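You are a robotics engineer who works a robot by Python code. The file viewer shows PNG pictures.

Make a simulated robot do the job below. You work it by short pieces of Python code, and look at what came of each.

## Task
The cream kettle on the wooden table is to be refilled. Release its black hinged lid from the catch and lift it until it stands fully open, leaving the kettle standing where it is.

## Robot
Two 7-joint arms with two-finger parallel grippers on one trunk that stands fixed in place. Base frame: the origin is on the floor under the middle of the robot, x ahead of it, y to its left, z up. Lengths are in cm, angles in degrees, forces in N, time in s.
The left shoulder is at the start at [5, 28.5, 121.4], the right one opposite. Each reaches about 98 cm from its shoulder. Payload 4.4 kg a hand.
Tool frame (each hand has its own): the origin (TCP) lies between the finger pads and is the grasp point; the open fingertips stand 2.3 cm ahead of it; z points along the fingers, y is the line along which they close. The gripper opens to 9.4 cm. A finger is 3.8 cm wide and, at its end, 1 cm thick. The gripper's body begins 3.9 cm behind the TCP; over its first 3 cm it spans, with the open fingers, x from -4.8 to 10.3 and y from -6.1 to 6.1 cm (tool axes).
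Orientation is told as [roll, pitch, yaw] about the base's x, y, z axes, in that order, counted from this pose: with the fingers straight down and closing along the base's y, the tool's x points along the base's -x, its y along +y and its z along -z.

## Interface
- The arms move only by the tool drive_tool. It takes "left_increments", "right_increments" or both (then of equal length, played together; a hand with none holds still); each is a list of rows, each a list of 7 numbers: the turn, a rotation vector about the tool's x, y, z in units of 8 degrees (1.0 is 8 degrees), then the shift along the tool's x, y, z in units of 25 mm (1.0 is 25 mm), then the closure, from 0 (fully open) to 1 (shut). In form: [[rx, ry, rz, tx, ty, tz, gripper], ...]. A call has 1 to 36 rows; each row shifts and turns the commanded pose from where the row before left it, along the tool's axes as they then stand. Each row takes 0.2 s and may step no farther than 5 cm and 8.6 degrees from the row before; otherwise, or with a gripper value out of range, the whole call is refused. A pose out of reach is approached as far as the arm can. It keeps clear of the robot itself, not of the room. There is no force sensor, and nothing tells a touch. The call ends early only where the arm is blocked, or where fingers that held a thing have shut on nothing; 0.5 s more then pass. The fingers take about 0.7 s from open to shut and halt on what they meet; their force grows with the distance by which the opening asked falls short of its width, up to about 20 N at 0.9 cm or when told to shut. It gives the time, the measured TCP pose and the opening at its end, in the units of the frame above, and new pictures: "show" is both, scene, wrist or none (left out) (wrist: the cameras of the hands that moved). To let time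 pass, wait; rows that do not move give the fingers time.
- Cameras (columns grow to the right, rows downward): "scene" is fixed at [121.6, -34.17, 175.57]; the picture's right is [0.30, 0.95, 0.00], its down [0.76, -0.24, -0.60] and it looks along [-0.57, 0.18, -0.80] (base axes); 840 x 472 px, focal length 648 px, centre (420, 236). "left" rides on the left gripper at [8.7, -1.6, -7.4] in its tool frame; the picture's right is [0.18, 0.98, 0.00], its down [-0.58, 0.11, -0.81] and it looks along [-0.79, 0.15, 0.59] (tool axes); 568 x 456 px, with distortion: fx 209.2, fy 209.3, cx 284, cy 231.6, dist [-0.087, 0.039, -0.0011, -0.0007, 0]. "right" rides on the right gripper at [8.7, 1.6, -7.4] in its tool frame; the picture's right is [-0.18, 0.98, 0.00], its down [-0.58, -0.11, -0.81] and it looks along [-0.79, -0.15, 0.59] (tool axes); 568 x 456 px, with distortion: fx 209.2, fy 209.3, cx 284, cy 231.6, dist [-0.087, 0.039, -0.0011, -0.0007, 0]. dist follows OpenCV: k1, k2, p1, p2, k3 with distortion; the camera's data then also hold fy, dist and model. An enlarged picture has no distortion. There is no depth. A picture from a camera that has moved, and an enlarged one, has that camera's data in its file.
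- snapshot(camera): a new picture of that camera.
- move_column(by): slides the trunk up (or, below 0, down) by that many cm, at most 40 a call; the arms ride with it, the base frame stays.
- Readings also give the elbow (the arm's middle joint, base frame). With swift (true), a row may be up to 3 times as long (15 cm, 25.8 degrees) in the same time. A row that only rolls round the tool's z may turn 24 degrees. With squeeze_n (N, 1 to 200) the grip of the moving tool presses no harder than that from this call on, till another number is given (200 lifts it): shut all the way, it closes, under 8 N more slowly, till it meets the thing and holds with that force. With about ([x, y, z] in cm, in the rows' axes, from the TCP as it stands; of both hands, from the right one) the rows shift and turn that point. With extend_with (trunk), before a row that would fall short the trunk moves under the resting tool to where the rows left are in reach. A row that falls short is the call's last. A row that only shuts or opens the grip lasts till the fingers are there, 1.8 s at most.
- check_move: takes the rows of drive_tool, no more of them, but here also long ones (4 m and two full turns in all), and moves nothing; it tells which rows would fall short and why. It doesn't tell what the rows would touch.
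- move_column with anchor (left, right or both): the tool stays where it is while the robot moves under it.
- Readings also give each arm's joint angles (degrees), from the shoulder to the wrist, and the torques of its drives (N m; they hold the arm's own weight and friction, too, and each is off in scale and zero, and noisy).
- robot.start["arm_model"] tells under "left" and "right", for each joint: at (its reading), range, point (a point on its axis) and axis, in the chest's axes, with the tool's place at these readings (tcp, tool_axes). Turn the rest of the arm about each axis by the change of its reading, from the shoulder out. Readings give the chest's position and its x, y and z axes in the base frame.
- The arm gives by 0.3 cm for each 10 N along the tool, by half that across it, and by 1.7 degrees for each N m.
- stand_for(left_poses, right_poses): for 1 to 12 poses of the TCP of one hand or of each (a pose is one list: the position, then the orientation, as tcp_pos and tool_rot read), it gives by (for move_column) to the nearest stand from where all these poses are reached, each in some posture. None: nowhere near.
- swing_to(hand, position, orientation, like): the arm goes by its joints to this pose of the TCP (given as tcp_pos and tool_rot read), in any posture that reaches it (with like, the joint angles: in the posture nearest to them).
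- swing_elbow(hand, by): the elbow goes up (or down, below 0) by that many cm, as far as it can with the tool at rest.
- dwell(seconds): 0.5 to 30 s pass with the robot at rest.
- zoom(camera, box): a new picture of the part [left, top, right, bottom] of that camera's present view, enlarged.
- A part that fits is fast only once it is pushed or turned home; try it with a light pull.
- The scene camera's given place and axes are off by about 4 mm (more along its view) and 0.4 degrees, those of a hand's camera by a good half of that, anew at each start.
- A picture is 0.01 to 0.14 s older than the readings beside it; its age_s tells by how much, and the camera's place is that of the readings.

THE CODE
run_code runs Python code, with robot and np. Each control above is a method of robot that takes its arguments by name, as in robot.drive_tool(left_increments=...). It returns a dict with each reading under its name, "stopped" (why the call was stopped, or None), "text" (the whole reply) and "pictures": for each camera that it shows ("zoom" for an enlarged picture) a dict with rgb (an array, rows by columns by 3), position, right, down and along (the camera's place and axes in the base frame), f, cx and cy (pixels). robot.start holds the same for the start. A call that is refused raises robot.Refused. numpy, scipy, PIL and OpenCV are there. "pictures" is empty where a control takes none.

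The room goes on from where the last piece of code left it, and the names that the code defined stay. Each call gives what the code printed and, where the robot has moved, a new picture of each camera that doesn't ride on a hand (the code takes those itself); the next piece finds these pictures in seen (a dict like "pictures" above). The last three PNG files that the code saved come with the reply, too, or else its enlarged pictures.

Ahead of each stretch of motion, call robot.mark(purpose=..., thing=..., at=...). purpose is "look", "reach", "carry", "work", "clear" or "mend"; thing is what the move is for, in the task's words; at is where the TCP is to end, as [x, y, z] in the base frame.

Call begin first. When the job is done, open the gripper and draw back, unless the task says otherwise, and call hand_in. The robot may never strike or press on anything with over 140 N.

Request:
begin()

```text
The code runs in /workdir/runs/start0.
time_s: 0.0
left_tcp_pos: [71.11, 14.37, 124.15]
left_tool_rot: [0.0, 0.0, 0.0]
left_finger_gap: 9.4
left_joint angles: [91.9, 18.4, -64.1, 68.1, 81.3, -115.2, 48.3]
left_joint torques: [30.42, 1.4, 10.51, 4.44, -0.17, -0.07, -0.08]
left_elbow: [45.23, 39.93, 123.43]
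right_tcp_pos: [54.86, -46.33, 117.8]
right_tool_rot: [0.0, 0.0, 0.0]
right_finger_gap: 9.39
right_joint angles: [73.8, 64.5, -51.0, 102.6, -91.8, 115.2, -144.6]
right_joint torques: [17.22, 4.69, 7.9, 0.3, 0.07, 0.09, 0.12]
right_elbow: [24.09, -65.53, 116.82]
trunk travel left (down, up): [-29.3, 27.0]
chest position: [0.07, -0.06, 121.3]
chest axes: [[1.0, 0.0, 0.0], [0.0, 1.0, 0.0], [0.0, 0.0, 1.0]]
at 0 s; pictures: scene
```

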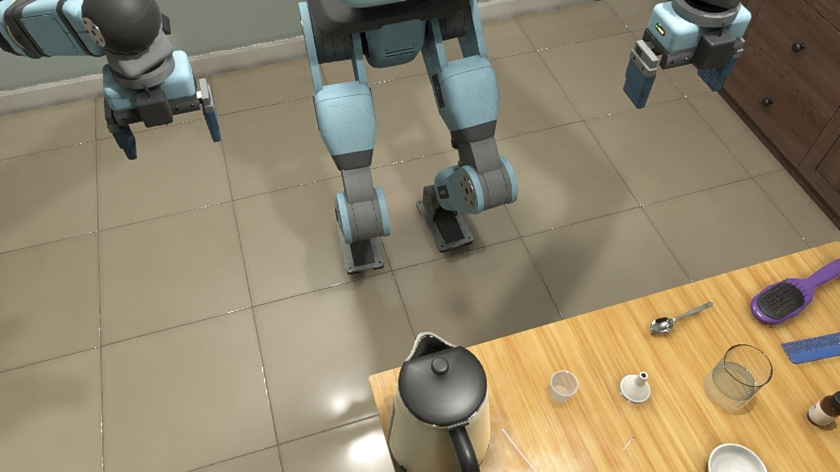

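```python
from PIL import Image
import json
print(robot.start.keys())
print(robot.start["arm_model"])
z=robot.zoom(camera="scene", box=[360,312,520,472])
p=z["pictures"]["zoom"]; print({k:v for k,v in p.items() if k!='rgb'}, p['rgb'].shape)
Image.fromarray(p['rgb']).save('z0.png')
for c in ['left','right']:
    s=robot.snapshot(camera=c); p=s['pictures'][c]; print({k:v for k,v in p.items() if k!='rgb'})
    Image.fromarray(p['rgb']).save(c+'0.png')
```

```text
dict_keys(['stopped', 'text', 'time_s', 'left_tcp_pos', 'left_tool_rot', 'left_finger_gap', 'left_joint angles', 'left_joint torques', 'left_elbow', 'right_tcp_pos', 'right_tool_rot', 'right_finger_gap', 'right_joint angles', 'right_joint torques', 'right_elbow', 'trunk travel left (down, up)', 'chest position', 'chest axes', 'pictures', 'arm_model'])
{'left': {'at': [91.87, 18.36, -64.1, 68.11, 81.26, -115.17, 48.27], 'range': [[-66.0, 170.0], [-23.0, 147.0], [-147.0, 147.0], [2.0, 144.0], [-164.0, 164.0], [-115.0, 115.0], [-172.0, 172.0]], 'point': [[5.0, 20.94, 0.0], [5.0, 28.5, 0.0], [16.95, 32.47, 0.39], [45.38, 40.02, 2.19], [54.66, 32.61, 7.36], [71.07, 14.25, 18.93], [71.07, 14.25, 13.43]], 'axis': [[0.0, -1.0, 0.0], [-0.0327, 0.0, 0.9995], [-0.9486, -0.315, -0.031], [0.1669, -0.4145, -0.8946], [-0.6033, 0.6748, -0.4252], [-0.7455, -0.6665, -0.0001], [0.0, -0.0001, 1.0]], 'slides': [False, False, False, False, False, False, False], 'tcp': [71.07, 14.26, 2.73], 'tool_axes': [[-1.0, -0.0012, 0.0], [-0.0012, 1.0, 0.0001], [0.0, 0.0001, -1.0]]}, 'right': {'at': [73.77, 64.48, -50.96, 102.65, -91.78, 115.16, -144.61], 'range': [[-66.0, 170.0], [-23.0, 147.0], [-147.0, 147.0], [2.0, 144.0], [-164.0, 164.0], [-115.0, 115.0], [-172.0, 172.0]], 'point': [[5.0, -20.94, 0.0], [5.0, -28.5, 0.0], [10.21, -39.87, -1.52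], [24.07, -65.73, -4.24], [34.7, -60.64, 1.15], [54.77, -46.38, 12.71], [54.77, -46.38, 7.21]], 'axis': [[0.0, -1.0, 0.0], [-0.2795, 0.0, -0.9601], [0.4137, -0.9024, -0.1204], [-0.3286, -0.2714, 0.9046], [0.7379, 0.5241, 0.4252], [-0.5791, 0.8153, -0.0001], [0.0001, 0.0, -1.0]], 'slides': [False, False, False, False, False, False, False], 'tcp': [54.77, -46.38, -3.49], 'tool_axes': [[-1.0, 0.0001, -0.0001], [0.0001, 1.0, 0.0], [0.0001, 0.0, -1.0]]}}
{'position': array([121.6 , -34.17, 175.57]), 'right': array([0.3004, 0.9538, 0.    ]), 'down': array([ 0.7633, -0.2404, -0.5997]), 'along': array([-0.572 ,  0.1802, -0.8002]), 'f': 1912.8, 'cx': 361.0, 'cy': -224.2, 'age_s': 0.101} (472, 840, 3)
{'position': array([ 62.51,  12.48, 131.66]), 'right': array([-0.1857,  0.9826, -0.0014]), 'down': array([0.5807, 0.1109, 0.8065]), 'along': array([ 0.7926,  0.1489, -0.5912]), 'f': 209.2, 'cx': 284.0, 'cy': 231.6, 'fy': 209.3, 'dist': array([-0.087 ,  0.039 , -0.0011, -0.0007,  0.    ]), 'model': 'radial', 'age_s': 0.106}
{'position': array([ 46.02, -44.72, 125.27]), 'right': array([ 1.843e-01,  9.829e-01, -5.000e-04]), 'down': array([ 0.5811, -0.1085,  0.8066]), 'along': array([ 0.7927, -0.1489, -0.5912]), 'f': 209.2, 'cx': 284.0, 'cy': 231.6, 'fy': 209.3, 'dist': array([-0.087 ,  0.039 , -0.0011, -0.0007,  0.    ]), 'model': 'radial', 'age_s': 0.106}
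at 0 s; pictures: z0.png, left0.png, right0.png
```

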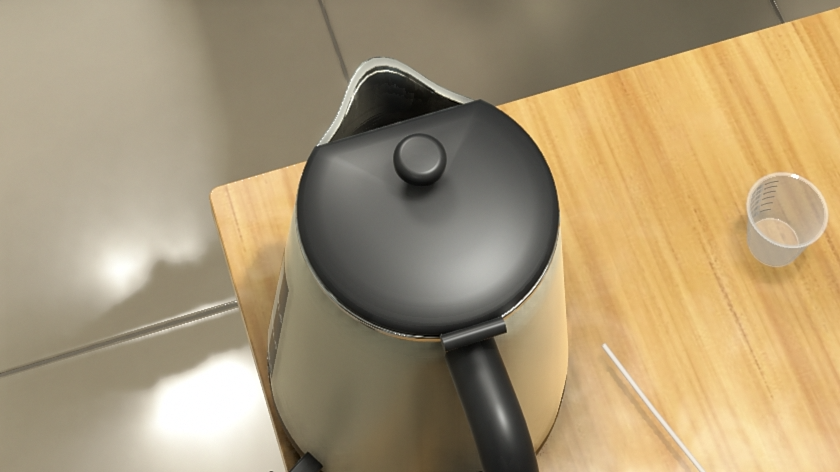

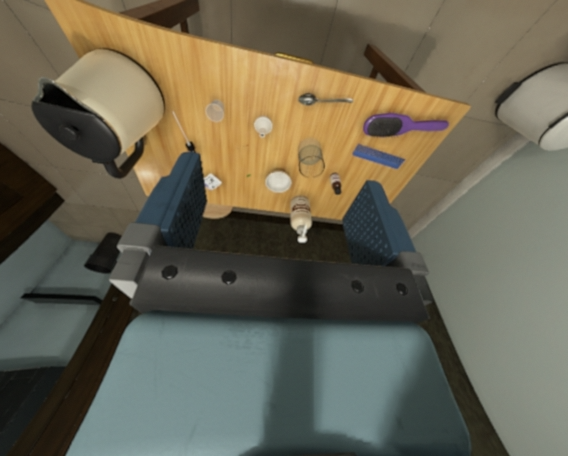

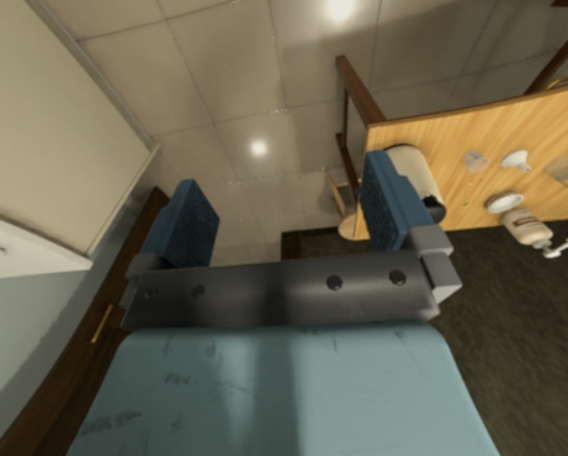

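```python
def zm(cam,box,name):
    z=robot.zoom(camera=cam, box=box)
    p=z["pictures"]["zoom"]; print(name,{k:v for k,v in p.items() if k!='rgb'}, p['rgb'].shape)
    Image.fromarray(p['rgb']).save(name+'.png'); return p
zl=zm('left',[15,40,185,190],'zl')
zs=zm('scene',[385,325,500,440],'zs')
zr=zm('right',[350,120,470,240],'zr')
```

```text
zl {'position': array([ 62.51,  12.48, 131.66]), 'right': array([-0.1857,  0.9826, -0.0014]), 'down': array([0.5807, 0.1109, 0.8065]), 'along': array([ 0.7926,  0.1489, -0.5912]), 'f': 599.6, 'cx': 825.1, 'cy': 574.4, 'age_s': 0.106} (453, 568, 3)
zs {'position': array([121.6 , -34.17, 175.57]), 'right': array([0.3004, 0.9538, 0.    ]), 'down': array([ 0.7633, -0.2404, -0.5997]), 'along': array([-0.572 ,  0.1802, -0.8002]), 'f': 2661.3, 'cx': 327.7, 'cy': -365.3, 'age_s': 0.101} (472, 840, 3)
zr {'position': array([ 46.02, -44.72, 125.27]), 'right': array([ 1.843e-01,  9.829e-01, -5.000e-04]), 'down': array([ 0.5811, -0.1085,  0.8066]), 'along': array([ 0.7927, -0.1489, -0.5912]), 'f': 752.3, 'cx': -187.7, 'cy': 420.6, 'age_s': 0.106} (453, 568, 3)
at 0 s; pictures: zl.png, zs.png, zr.png
```

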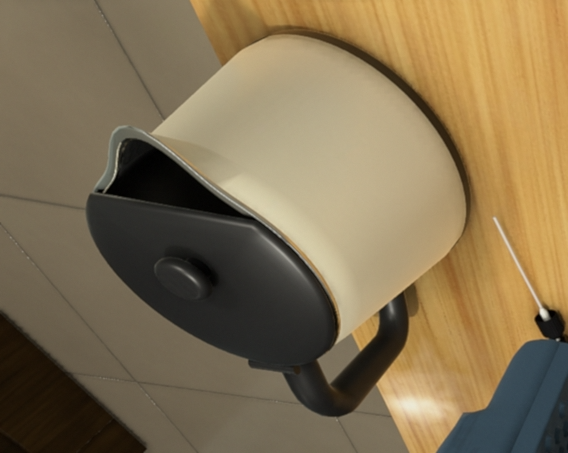

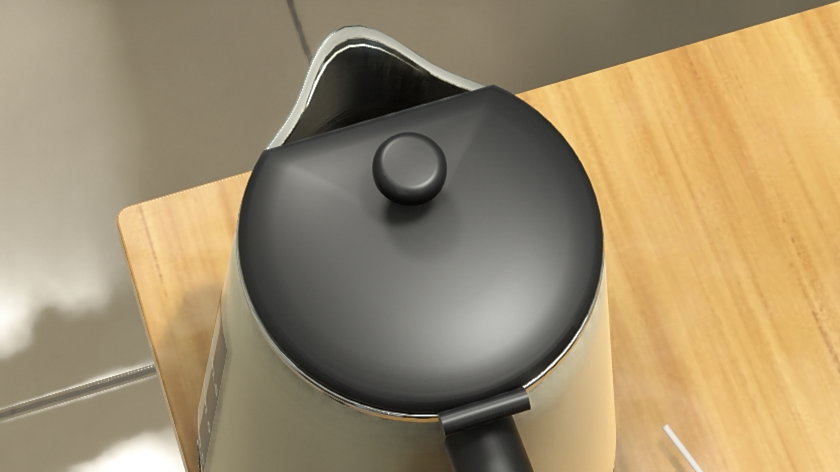

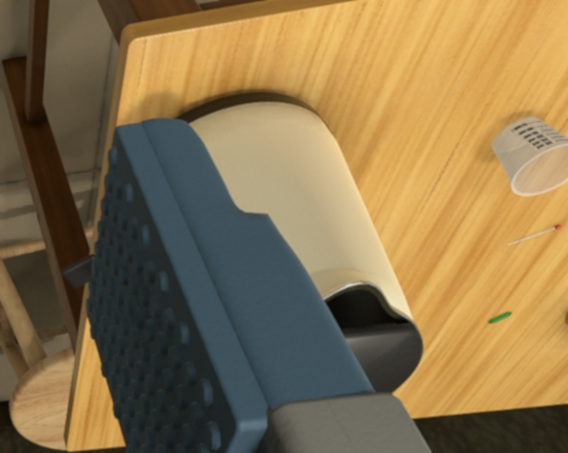

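```python
def ray(p,uv):
    d=p['along']+p['right']*(uv[0]-p['cx'])/p['f']+p['down']*(uv[1]-p['cy'])/p.get('fy',p['f'])
    return np.array(p['position'],float), d/np.linalg.norm(d)
def tri(*obs):
    A=np.zeros((3,3));b=np.zeros(3);R=[ray(p,uv) for p,uv in obs]
    for o,d in R:
        M=np.eye(3)-np.outer(d,d);A+=M;b+=M@o
    x=np.linalg.solve(A,b)
    return x.round(2),[round(float(np.linalg.norm(np.cross(x-o,d))),2) for o,d in R]
def proj(p,X):
    v=np.array(X,float)-p['position'];z=v@p['along']
    return np.stack([p['cx']+p['f']*(v@p['right'])/z,p['cy']+p.get('fy',p['f'])*(v@p['down'])/z],-1)
def onz(p,uv,z):
    o,d=ray(p,uv);return (o+d*(z-o[2])/d[2]).round(2)
print('knob',tri((zs,(410,163)),(zl,(175,278))))
print('c+y',tri((zs,(493,86)),(zl,(253,220)),(zr,(412,321))))
print('c-y',tri((zs,(267,150)),(zl,(91,193))))
print('spout',tri((zs,(350,27)),(zl,(120,126)),(zr,(358,283))))
print('table corner',tri((zs,(121,212)),(zr,(130,38))))
print('swab',tri((zs,(667,427)),(zl,(496,218))))
zl2=zm('left',[55,110,130,185],'zl2')
zs2=zm('scene',[400,395,500,472],'zs2')
```

```text
knob (array([ 86.74, -20.58,  97.89]), [0.14, 0.14])
c+y (array([ 83.73, -16.53,  95.08]), [0.1, 0.28, 0.27])
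c-y (array([ 83.89, -24.41,  95.47]), [0.04, 0.04])
spout (array([ 80.05, -20.58,  94.99]), [0.28, 0.33, 0.29])
table corner (array([ 75.03, -28.41,  74.71]), [0.09, 0.09])
swab (array([ 90.68, -10.93,  76.8 ]), [0.01, 0.01])
zl2 {'position': array([ 62.51,  12.48, 131.66]), 'right': array([-0.1857,  0.9826, -0.0014]), 'down': array([0.5807, 0.1109, 0.8065]), 'along': array([ 0.7926,  0.1489, -0.5912]), 'f': 1203.3, 'cx': 1432.7, 'cy': 730.9, 'age_s': 0.106} (453, 568, 3)
zs2 {'position': array([121.6 , -34.17, 175.57]), 'right': array([0.3004, 0.9538, 0.    ]), 'down': array([ 0.7633, -0.2404, -0.5997]), 'along': array([-0.572 ,  0.1802, -0.8002]), 'f': 3974.6, 'cx': 236.1, 'cy': -974.6, 'age_s': 0.101} (472, 840, 3)
at 0 s; pictures: zl2.png, zs2.png
```

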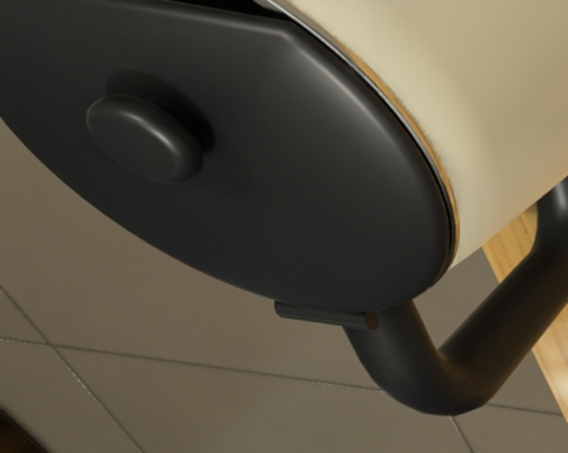

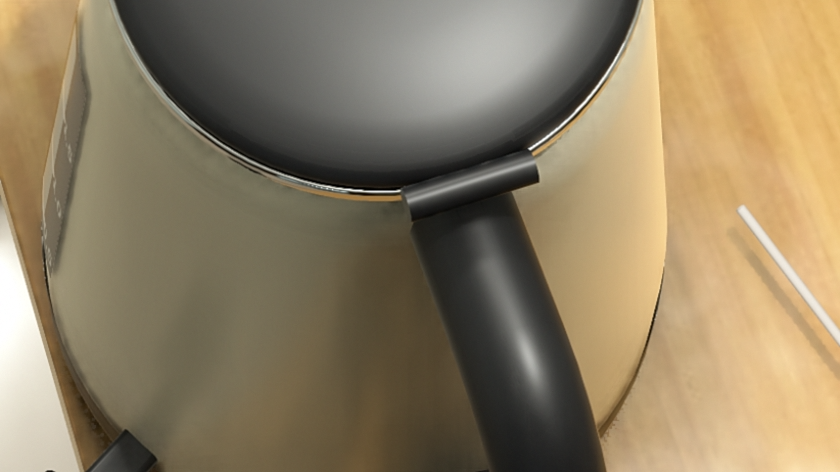

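```python
print('h+y',tri((zs2,(534,166)),(zl2,(373,321))))
print('h-y',tri((zs2,(407,204)),(zl2,(279,308))))
print('knob',tri((zs,(410,163)),(zl2,(142,141))))
# knob diameter
print(onz(zs,(373,168),97.5),onz(zs,(447,168),97.5),onz(zs,(410,132),97.5),onz(zs,(410,205),97.5))
print('lid',onz(zs,(238,245),95.2),onz(zs,(604,235),95.2),onz(zs,(420,415),95.2))
zl3=zm('left',[52,112,92,152],'zl3')
zs3=zm('scene',[360,412,440,472],'zs3')
zr3=zm('right',[345,150,395,200],'zr3')
```

```text
h+y (array([ 94.33, -19.13,  95.39]), [0.03, 0.03])
h-y (array([ 94.31, -21.94,  95.48]), [0.07, 0.07])
knob (array([ 86.81, -20.48,  97.81]), [0.01, 0.01])
[ 86.49 -21.59  97.5 ] [ 87.2  -19.34  97.5 ] [ 85.65 -20.07  97.5 ] [ 88.05 -20.87  97.5 ]
lid [ 86.71 -26.21  95.2 ] [ 89.93 -14.84  95.2 ] [ 93.79 -22.41  95.2 ]
zl3 {'position': array([ 62.51,  12.48, 131.66]), 'right': array([-0.1857,  0.9826, -0.0014]), 'down': array([0.5807, 0.1109, 0.8065]), 'along': array([ 0.7926,  0.1489, -0.5912]), 'f': 2239.5, 'cx': 2652.6, 'cy': 1337.2, 'age_s': 0.106} (453, 568, 3)
zs3 {'position': array([121.6 , -34.17, 175.57]), 'right': array([0.3004, 0.9538, 0.    ]), 'down': array([ 0.7633, -0.2404, -0.5997]), 'along': array([-0.572 ,  0.1802, -0.8002]), 'f': 5100.8, 'cx': 577.3, 'cy': -1384.5, 'age_s': 0.101} (472, 840, 3)
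zr3 {'position': array([ 46.02, -44.72, 125.27]), 'right': array([ 1.843e-01,  9.829e-01, -5.000e-04]), 'down': array([ 0.5811, -0.1085,  0.8066]), 'along': array([ 0.7927, -0.1489, -0.5912]), 'f': 1814.9, 'cx': -480.7, 'cy': 729.6, 'age_s': 0.106} (453, 568, 3)
at 0 s; pictures: zl3.png, zs3.png, zr3.png
```

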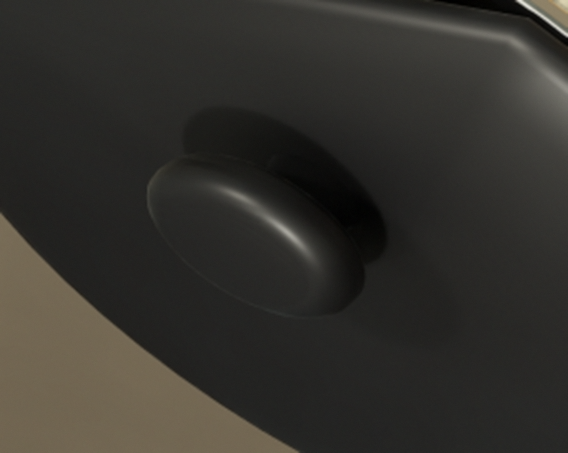

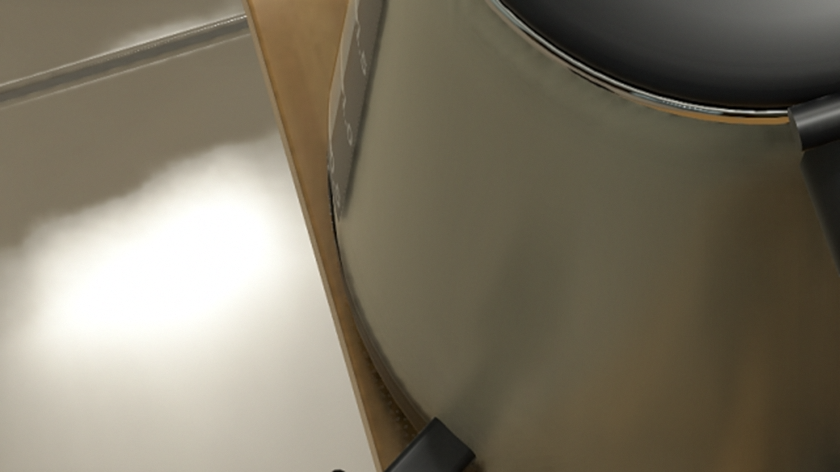

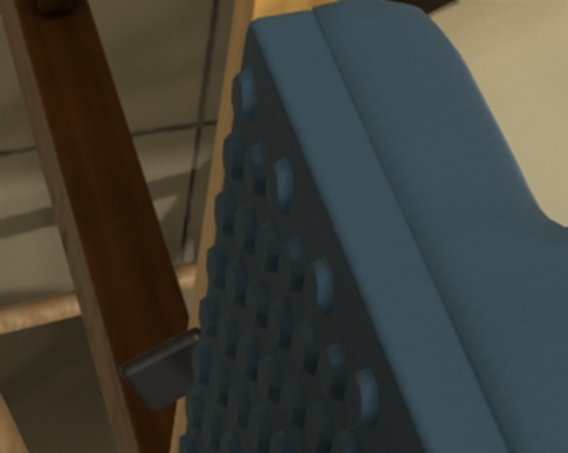

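```python
zf=zm('scene',[600,20,760,120],'zf')
zf2=zm('right',[120,160,240,290],'zf2')
zs4=zm('scene',[395,327,475,382],'zs4')
```

```text
zf {'position': array([121.6 , -34.17, 175.57]), 'right': array([0.3004, 0.9538, 0.    ]), 'down': array([ 0.7633, -0.2404, -0.5997]), 'along': array([-0.572 ,  0.1802, -0.8002]), 'f': 3060.5, 'cx': -807.2, 'cy': 1019.5, 'age_s': 0.101} (472, 840, 3)
zf2 {'position': array([ 46.02, -44.72, 125.27]), 'right': array([ 1.843e-01,  9.829e-01, -5.000e-04]), 'down': array([ 0.5811, -0.1085,  0.8066]), 'along': array([ 0.7927, -0.1489, -0.5912]), 'f': 698.6, 'cx': 643.6, 'cy': 248.8, 'age_s': 0.106} (453, 568, 3)
zs4 {'position': array([121.6 , -34.17, 175.57]), 'right': array([0.3004, 0.9538, 0.    ]), 'down': array([ 0.7633, -0.2404, -0.5997]), 'along': array([-0.572 ,  0.1802, -0.8002]), 'f': 5564.5, 'cx': 291.3, 'cy': -780.9, 'age_s': 0.101} (472, 840, 3)
at 0 s; pictures: zf.png, zf2.png, zs4.png
```

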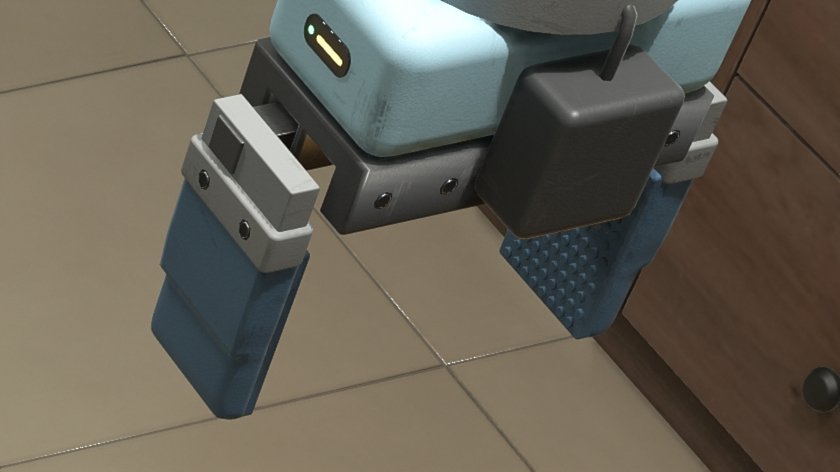

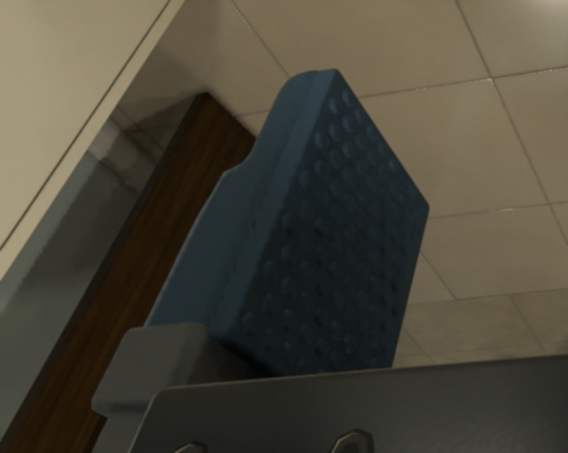

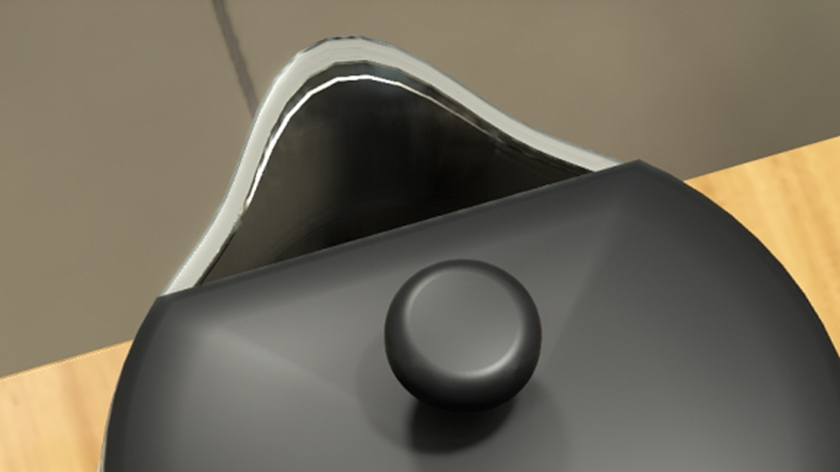

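```python
for uv in [(200,283),(235,228),(255,170),(285,105),(320,68),(350,60),(390,66),(440,95),(500,132),(595,171)]:
    print('inner',onz(zs4,uv,94.95))
for uv in [(160,297),(280,262),(400,227),(520,193),(640,160)]:
    print('edge',onz(zs4,uv,95.2))
from scipy.spatial.transform import Rotation as Ro
R0=np.diag([-1.,1,-1])
def rpy2R(r): return Ro.from_euler('xyz',r,degrees=True).as_matrix()@R0
def R2rpy(R): return Ro.from_matrix(R@R0.T).as_euler('xyz',degrees=True)
zl4=zm('left',[25,70,115,150],'zl4')
a=zl4['rgb'].astype(float); Image.fromarray((255*(a/255)**0.5).astype('uint8')).resize((1136,906),Image.LANCZOS).save('zl4g.png')
zr4=zm('right',[415,185,455,228],'zr4')
a=zr4['rgb'].astype(float); Image.fromarray((255*(a/255)**0.6).astype('uint8')).resize((1136,906),Image.LANCZOS).save('zr4g.png')
for x,z,al in [(86.5,98.8,10),(86.3,98.8,20),(89,103,20),(91,104,25),(93,104,35),(95,103,45),(97,103,60)]:
    r=robot.stand_for(right_poses=[[x,-20.5,z,0,-al,0]]); print(x,z,al,r['text'])
```

```text
inner [ 83.62 -23.72  94.95]
inner [ 82.87 -22.91  94.95]
inner [ 81.99 -22.3   94.95]
inner [ 81.02 -21.49  94.95]
inner [ 80.55 -20.75  94.95]
inner [ 80.56 -20.24  94.95]
inner [ 80.86 -19.65  94.95]
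inner [ 81.6  -19.04  94.95]
inner [ 82.53 -18.33  94.95]
inner [ 83.64 -17.1   94.95]
edge [ 83.78 -24.42  95.2 ]
edge [ 83.77 -22.44  95.2 ]
edge [ 83.76 -20.44  95.2 ]
edge [ 83.77 -18.43  95.2 ]
edge [ 83.79 -16.4   95.2 ]
zl4 {'position': array([ 62.51,  12.48, 131.66]), 'right': array([-0.1857,  0.9826, -0.0014]), 'down': array([0.5807, 0.1109, 0.8065]), 'along': array([ 0.7926,  0.1489, -0.5912]), 'f': 1115.4, 'cx': 1464.6, 'cy': 898.6, 'age_s': 0.106} (453, 568, 3)
zr4 {'position': array([ 46.02, -44.72, 125.27]), 'right': array([ 1.843e-01,  9.829e-01, -5.000e-04]), 'down': array([ 0.5811, -0.1085,  0.8066]), 'along': array([ 0.7927, -0.1489, -0.5912]), 'f': 2104.2, 'cx': -1297.6, 'cy': 489.2, 'age_s': 0.106} (453, 568, 3)
86.5 98.8 10 by: None
86.3 98.8 20 by: 0.0
89 103 20 by: None
91 104 25 by: None
93 104 35 by: None
95 103 45 by: None
97 103 60 by: None
at 0 s; pictures: scene, zl4g.png, zr4.png, zr4g.png
```

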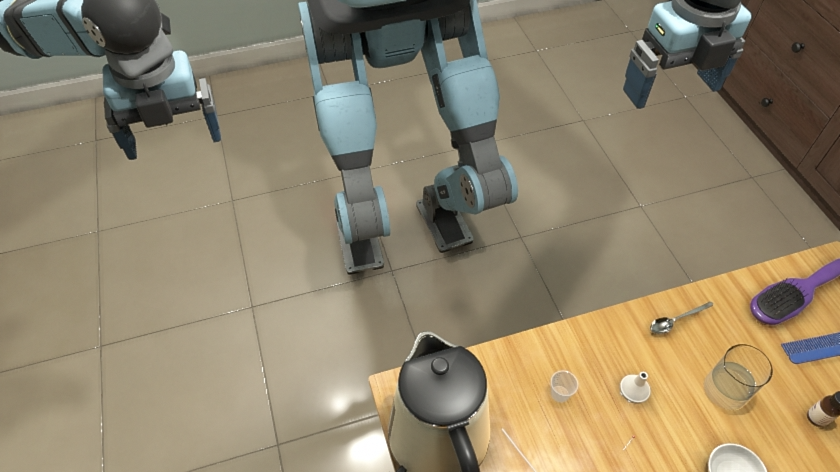

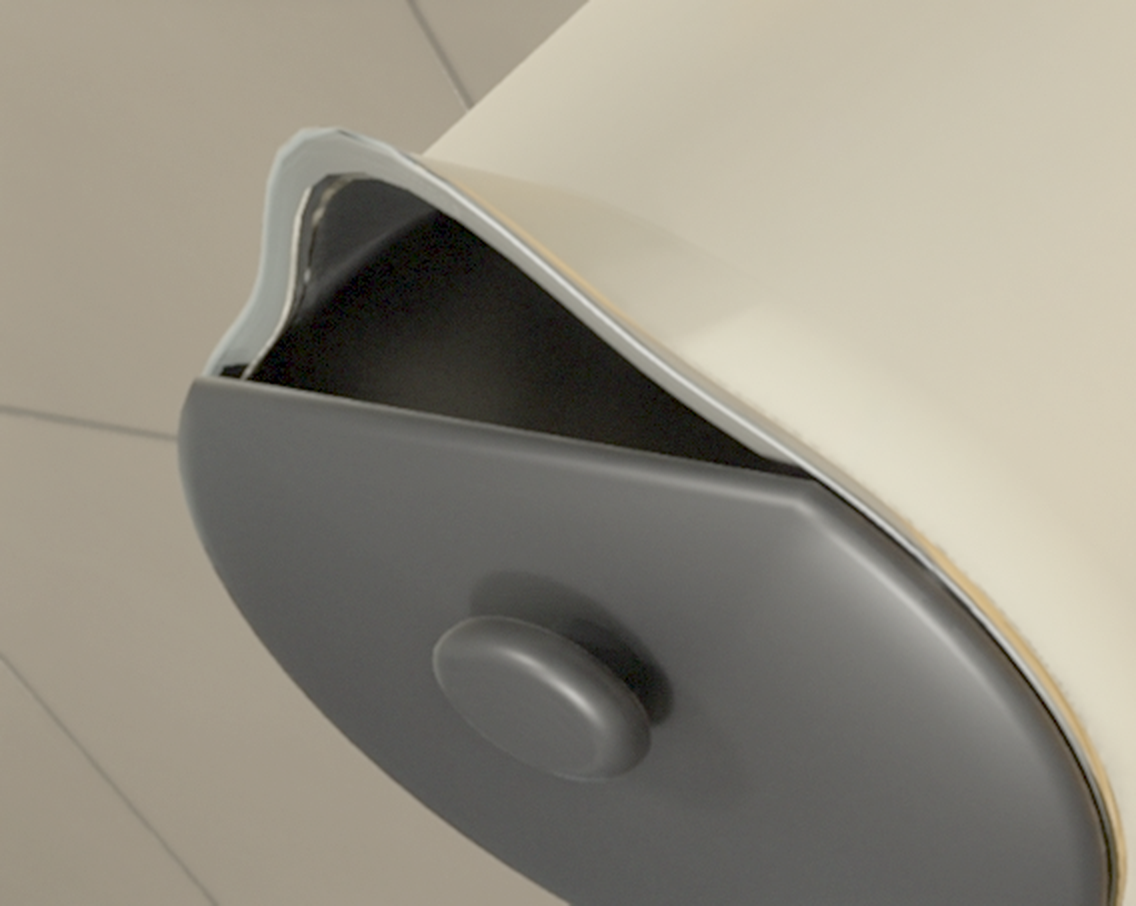

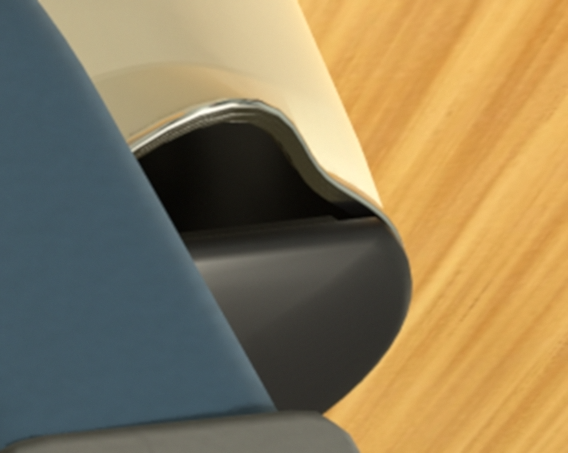

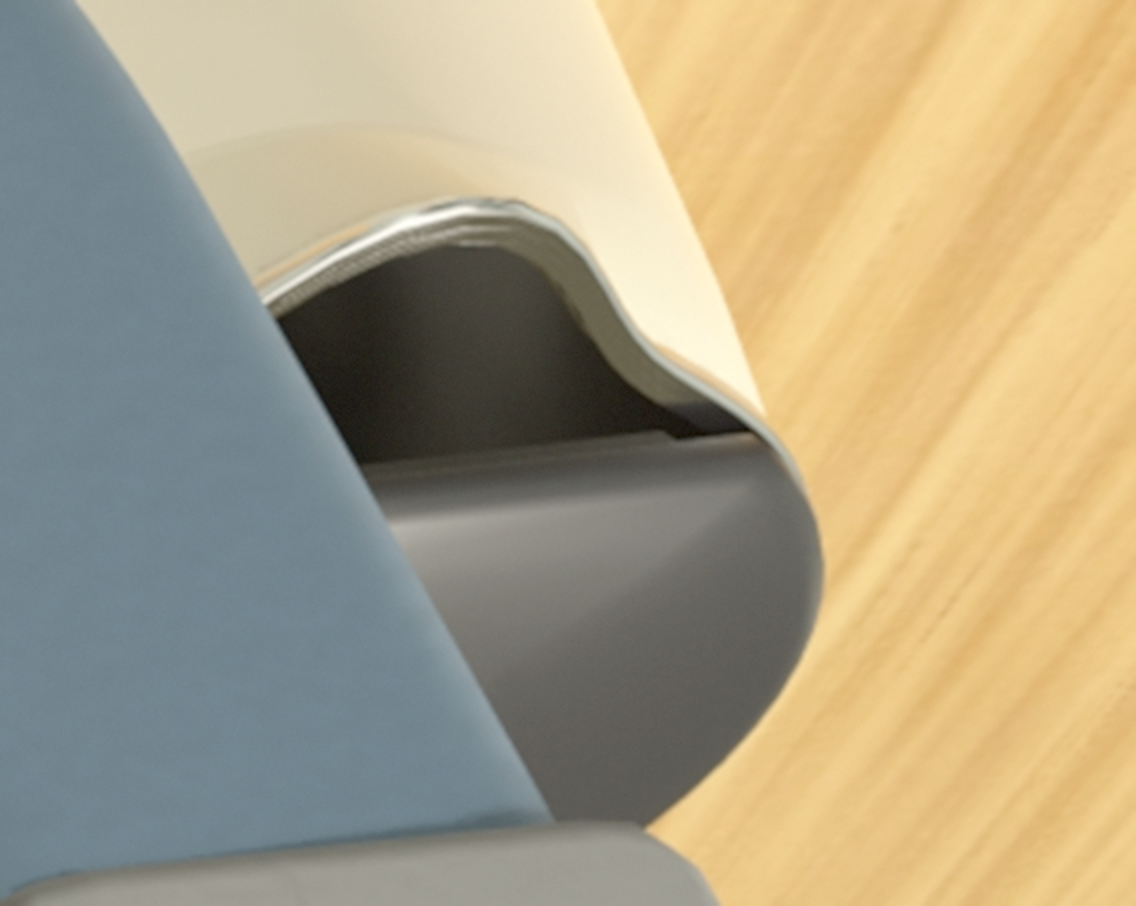

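```python
def incs(P0,R_0,poses):
    rows=[];P=np.array(P0,float);R=R_0.copy()
    for (p,r,g) in poses:
        t=R.T@(np.array(p)-P)/2.5
        w=Ro.from_matrix(R.T@r).as_rotvec(degrees=True)/8
        rows.append([*map(float,w),*map(float,t),float(g)]);P=np.array(p,float);R=r
    return rows
Pr=np.array(robot.start['right_tcp_pos']);Rr=rpy2R(robot.start['right_tool_rot'])
Pl=np.array(robot.start['left_tcp_pos']);Rl=rpy2R(robot.start['left_tool_rot'])
def Rt(al,roll=0,yaw=0):
    return Ro.from_euler('z',yaw,degrees=True).as_matrix()@Ro.from_euler('y',-al,degrees=True).as_matrix()@Ro.from_euler('z',roll,degrees=True).as_matrix()@R0
print(Rt(30).round(2))
for x,z,al in [(86.5,98.8,10),(89,103,20),(91,104,25),(93,104,35),(95,103,45),(97,103,60),(100,103,60),(95,104,25)]:
    r=robot.check_move(right_increments=incs(Pr,Rr,[([80,-20.5,108],Rt(al),0),([x,-20.5,z],Rt(al),0)])); print(x,z,al,r['text'])
```

```text
[[-0.87  0.    0.5 ]
 [ 0.    1.    0.  ]
 [-0.5   0.   -0.87]]
86.5 98.8 10 every row is in reach
89 103 20 every row is in reach
91 104 25 every row is in reach
93 104 35 every row is in reach
95 103 45 every row is in reach
97 103 60 every row is in reach
100 103 60 every row is in reach
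95 104 25 right hand would fall short: row 2 (row 2: the arm is stretched; short by 1.4 cm and 0.0 degrees; no clear posture reaches the last pose from here; with extend_with the robot looks for a place from which the rows are in reach)
at 0 s; pictures: scene
```

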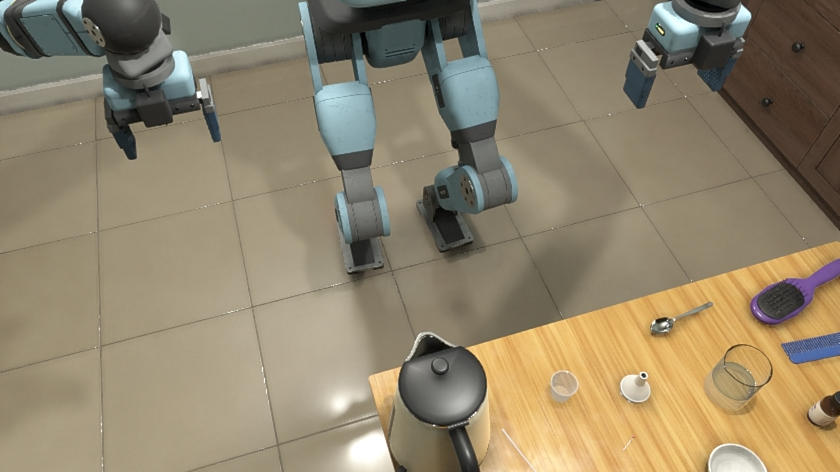

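```python
from PIL import ImageDraw
from scipy.spatial.transform import Slerp
import itertools
def drawbox(d,p,P,R,b,col):
    cs=list(itertools.product(*b))
    for a,c in itertools.combinations(cs,2):
        if sum(x!=y for x,y in zip(a,c))==1:
            u=proj(p,P+R@np.array(a));v=proj(p,P+R@np.array(c));d.line([*u,*v],fill=col)
zf=zm('scene',[590,0,790,115],'zf')
im=Image.fromarray(zf['rgb']);d=ImageDraw.Draw(im)
drawbox(d,zf,Pl,Rl,[(-1.9,1.9),(-5.7,-4.7),(-2.3,2.3)],'red')
drawbox(d,zf,Pl,Rl,[(-1.9,1.9),(5.7,4.7),(-2.3,2.3)],'red')
drawbox(d,zf,Pl,Rl,[(-3,3),(-4.3,4.3),(-3.9,-6)],'yellow')
drawbox(d,zf,Pl,Rl,[(-4.8,3),(-6.1,6.1),(-3.9,-6.9)],'lime')
im.save('ov.png')
def RL(yaw,tilt):
    y=np.radians(yaw);t=np.radians(tilt)
    z=np.array([np.cos(y)*np.cos(t),np.sin(y)*np.cos(t),-np.sin(t)]);x=np.array([-np.sin(y),np.cos(y),0])
    return np.stack([x,np.cross(z,x),z],1)
def Lp(tip,yaw,tilt):
    R=RL(yaw,tilt);return np.array(tip,float)-2.3*R[:,2],R
H=np.array([94.32,-20.5,95.43]);K0=np.array([86.85,-20.5,97.4])
def lidpt(X,th): return H+Ro.from_euler('y',th,degrees=True).apply(np.array(X)-H)
def Rp(th,al,back=0):
    R=Rt(al,180);return lidpt(K0,th)-R@np.array([-1.1,0,1.6+back]),R
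dz=np.array([0,0,14])
rs=[(np.array([70,-33,105.]),Rt(10,-90)),Rp(0,20,4),Rp(0,20),Rp(8,12),Rp(35,18),(np.array([80,-33,112.]),Rt(20,180))]
ls=[(np.array([73,-2,105.]),Slerp([0,1],Ro.from_matrix([Rl,RL(-30,10)]))(0.5).as_matrix()),Lp([79.5,-18.5,98],-30,10),Lp([82,-20.3,96.1],-30,10),Lp([82,-20.3,96.1],-30,10),Lp([86.3,-18.5,97.6],-30,10),Lp([86.3,-18.5,97.6],-30,10)]
for t in [([89,-18,101],-29,10),([92,-18,101],-28,6),([93.5,-18,101],-27.7,4),([94,-18,101],-27.6,3.7),([94.3,-18,101],-27.5,3.7)]:
    ls.append(Lp(*t));rs.append(rs[-1])
r=robot.check_move(right_increments=incs(Pr,Rr,[(p+dz,R,0.6) for p,R in rs]),left_increments=incs(Pl,Rl,[(p+dz,R,1) for p,R in ls]));print(r['text'])
print(Ro.from_matrix(Rl.T@RL(-30,10)).magnitude()*57.3)
```

```text
zf {'position': array([121.6 , -34.17, 175.57]), 'right': array([0.3004, 0.9538, 0.    ]), 'down': array([ 0.7633, -0.2404, -0.5997]), 'along': array([-0.572 ,  0.1802, -0.8002]), 'f': 2661.3, 'cx': -688.2, 'cy': 968.6, 'age_s': 0.101} (472, 840, 3)
left hand would fall short: row 11 (row 11: joint 2 at its end (1 is at the shoulder); short by 0.4 cm and 0.0 degrees; no clear posture reaches the last pose from here; with extend_with the robot looks for a place from which the rows are in reach)
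134.9679169562356
at 0 s; pictures: scene, zf.png, ov.png
```

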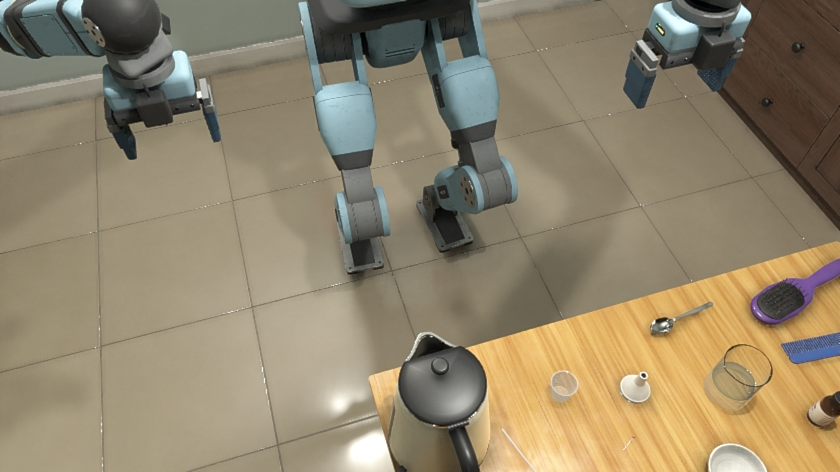

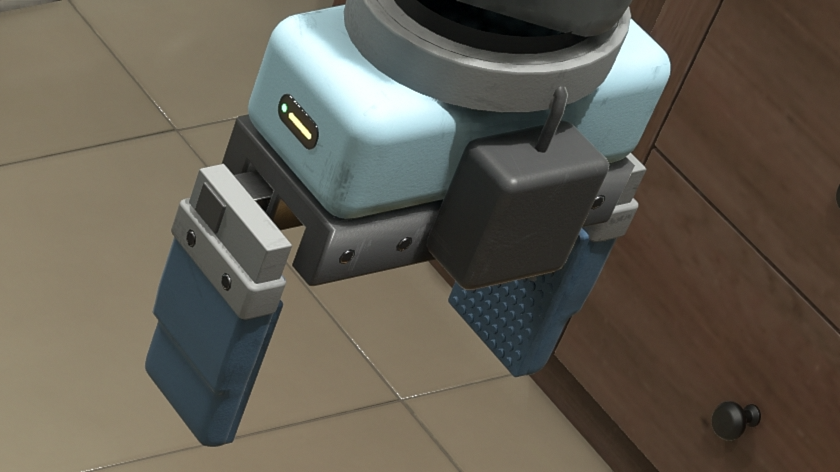

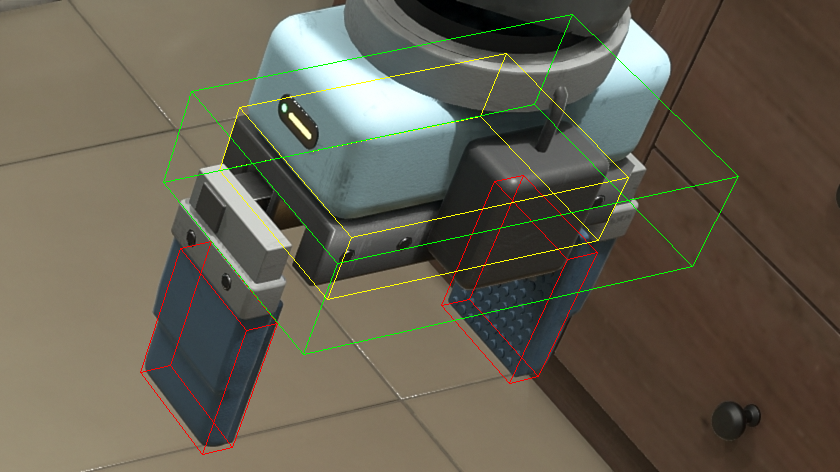

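```python
def prof(n,ramp=3):
    v=np.minimum(1,np.minimum(np.arange(1,n+1),np.arange(n,0,-1))/(ramp+.5));return np.cumsum(v)/v.sum()
def bez(ps,s):
    ps=[np.array(p,float) for p in ps]
    while len(ps)>1: ps=[a*(1-s)+b*s for a,b in zip(ps,ps[1:])]
    return ps[0]
def brief(r):
    for k in ['stopped','time_s','left_tcp_pos','left_tool_rot','left_finger_gap','left_joint angles','left_joint torques','right_tcp_pos','right_tool_rot','right_finger_gap','right_joint angles','right_joint torques','chest position']:
        print(k,r.get(k))
pR,RR=Rp(0,20,3.5);pL,RLL=Lp([80,-19,97.8],-30,10)
def approach(Pr,Rr,Pl,Rl,dz=0):
    dz=np.array([0,0,dz]);S=prof(26);sl=Slerp([0,1],Ro.from_matrix([Rl,RLL]))
    rs=[(bez([Pr,pR+dz+[-6,-3,3],pR+dz],s),Rt(20*s,-180*s),0.5*min(1,s*1.5)) for s in S]
    ls=[(bez([Pl,pL+dz+[-5,6,2],pL+dz],s),sl(min(s,1)).as_matrix(),min(1,s*2)) for s in S]
    return incs(Pr,Rr,rs),incs(Pl,Rl,ls)
a,b=approach(Pr,Rr,Pl,Rl,14)
print(np.linalg.norm(np.array(a)[:,:3],axis=1).max()*8,np.linalg.norm(np.array(a)[:,3:6],axis=1).max()*2.5)
t=robot.check_move(right_increments=a,left_increments=b)['text'];print(t)
if t.startswith('every'):
    robot.mark(purpose='reach',thing='knob of the kettle lid',at=[float(v) for v in pR])
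    r=robot.move_column(by=-14)
    a,b=approach(np.array(r['right_tcp_pos']),rpy2R(r['right_tool_rot']),np.array(r['left_tcp_pos']),rpy2R(r['left_tool_rot']))
    t=robot.check_move(right_increments=a,left_increments=b)['text'];print(t)
    if t.startswith('every'):
        r=robot.drive_tool(right_increments=a,left_increments=b,show='wrist')
        for c in ['left','right']: Image.fromarray(r['pictures'][c]['rgb']).save(c+'1.png')
    brief(r);print(pR,R2rpy(RR),pL,R2rpy(RLL))
```

```text
7.730136175929399 2.687499466329526
every row is in reach
every row is in reach
stopped None
time_s 7.9
left_tcp_pos [77.97, -17.83, 98.08]
left_tool_rot [80.0, 0.2, -119.8]
left_finger_gap 0.01
left_joint angles [94.9, -2.3, -107.6, 66.2, 9.5, -35.9, 10.2]
left_joint torques [29.93, 3.3, 12.03, 0.36, -0.66, -0.39, 0.03]
right_tcp_pos [86.11, -20.65, 102.56]
right_tool_rot [0.1, 20.2, -179.9]
right_finger_gap 4.72
right_joint angles [90.3, 15.9, -70.2, 47.4, -113.6, 87.1, 28.8]
right_joint torques [29.91, -0.16, 5.86, 2.38, 0.02, -0.43, 0.11]
chest position [0.0, -0.04, 107.29]
[ 86.13935915 -20.5        102.56865452] [  0.  20. 180.] [ 78.03840238 -17.86747108  98.19939081] [  80.    0. -120.]
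at 8 s; pictures: scene, left1.png, right1.png
```

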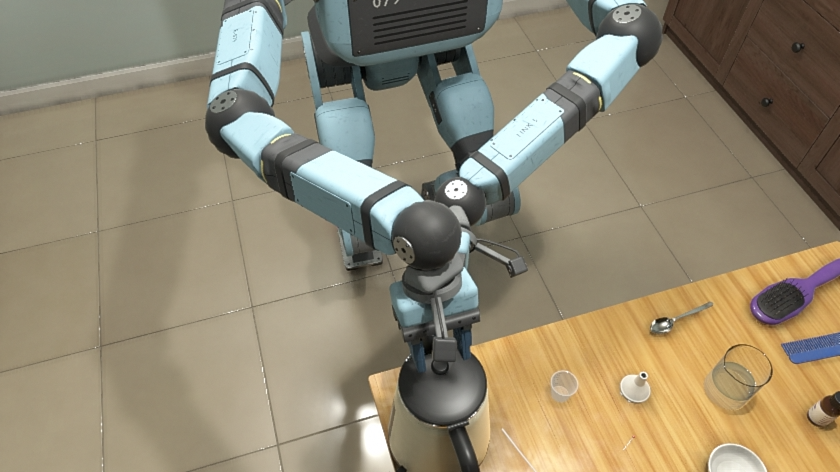

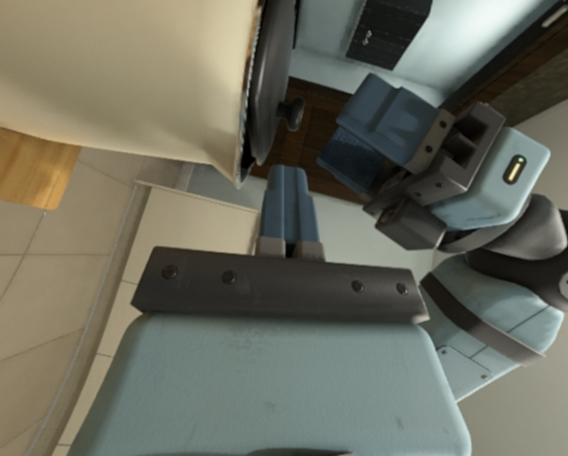

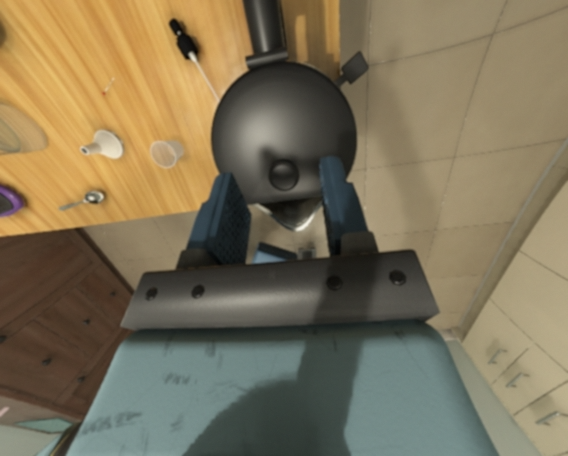

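```python
def big(p,name,g=0.6,k=2):
    a=p['rgb'].astype(float); im=Image.fromarray((255*(a/255)**g).astype('uint8')); im=im.resize((im.width*k,im.height*k),Image.LANCZOS); im.save(name); return im
L1=zm('left',[210,40,400,200],'L1');R1=zm('right',[190,45,380,240],'R1');S1=zm('scene',[370,320,520,472],'S1')
big(L1,'L1g.png');big(R1,'R1g.png')
```

```text
L1 {'position': array([75.94, -6.51, 97.91]), 'right': array([0.2384, 0.0711, 0.9685]), 'down': array([-0.9618, -0.1207,  0.2456]), 'along': array([ 0.1344, -0.9902,  0.0396]), 'f': 561.3, 'cx': 224.2, 'cy': 538.0, 'age_s': 0.121} (453, 568, 3)
R1 {'position': array([ 91.67, -22.22, 112.58]), 'right': array([-0.1719, -0.9832, -0.0623]), 'down': array([-0.8243,  0.109 ,  0.5555]), 'along': array([-0.5394,  0.1469, -0.8291]), 'f': 464.4, 'cx': 281.0, 'cy': 434.0, 'age_s': 0.121} (453, 568, 3)
S1 {'position': array([121.6 , -34.17, 175.57]), 'right': array([0.3004, 0.9538, 0.    ]), 'down': array([ 0.7633, -0.2404, -0.5997]), 'along': array([-0.572 ,  0.1802, -0.8002]), 'f': 2013.5, 'cx': 342.4, 'cy': -260.8, 'age_s': 0.116} (472, 840, 3)
at 8 s; pictures: S1.png, L1g.png, R1g.png
```

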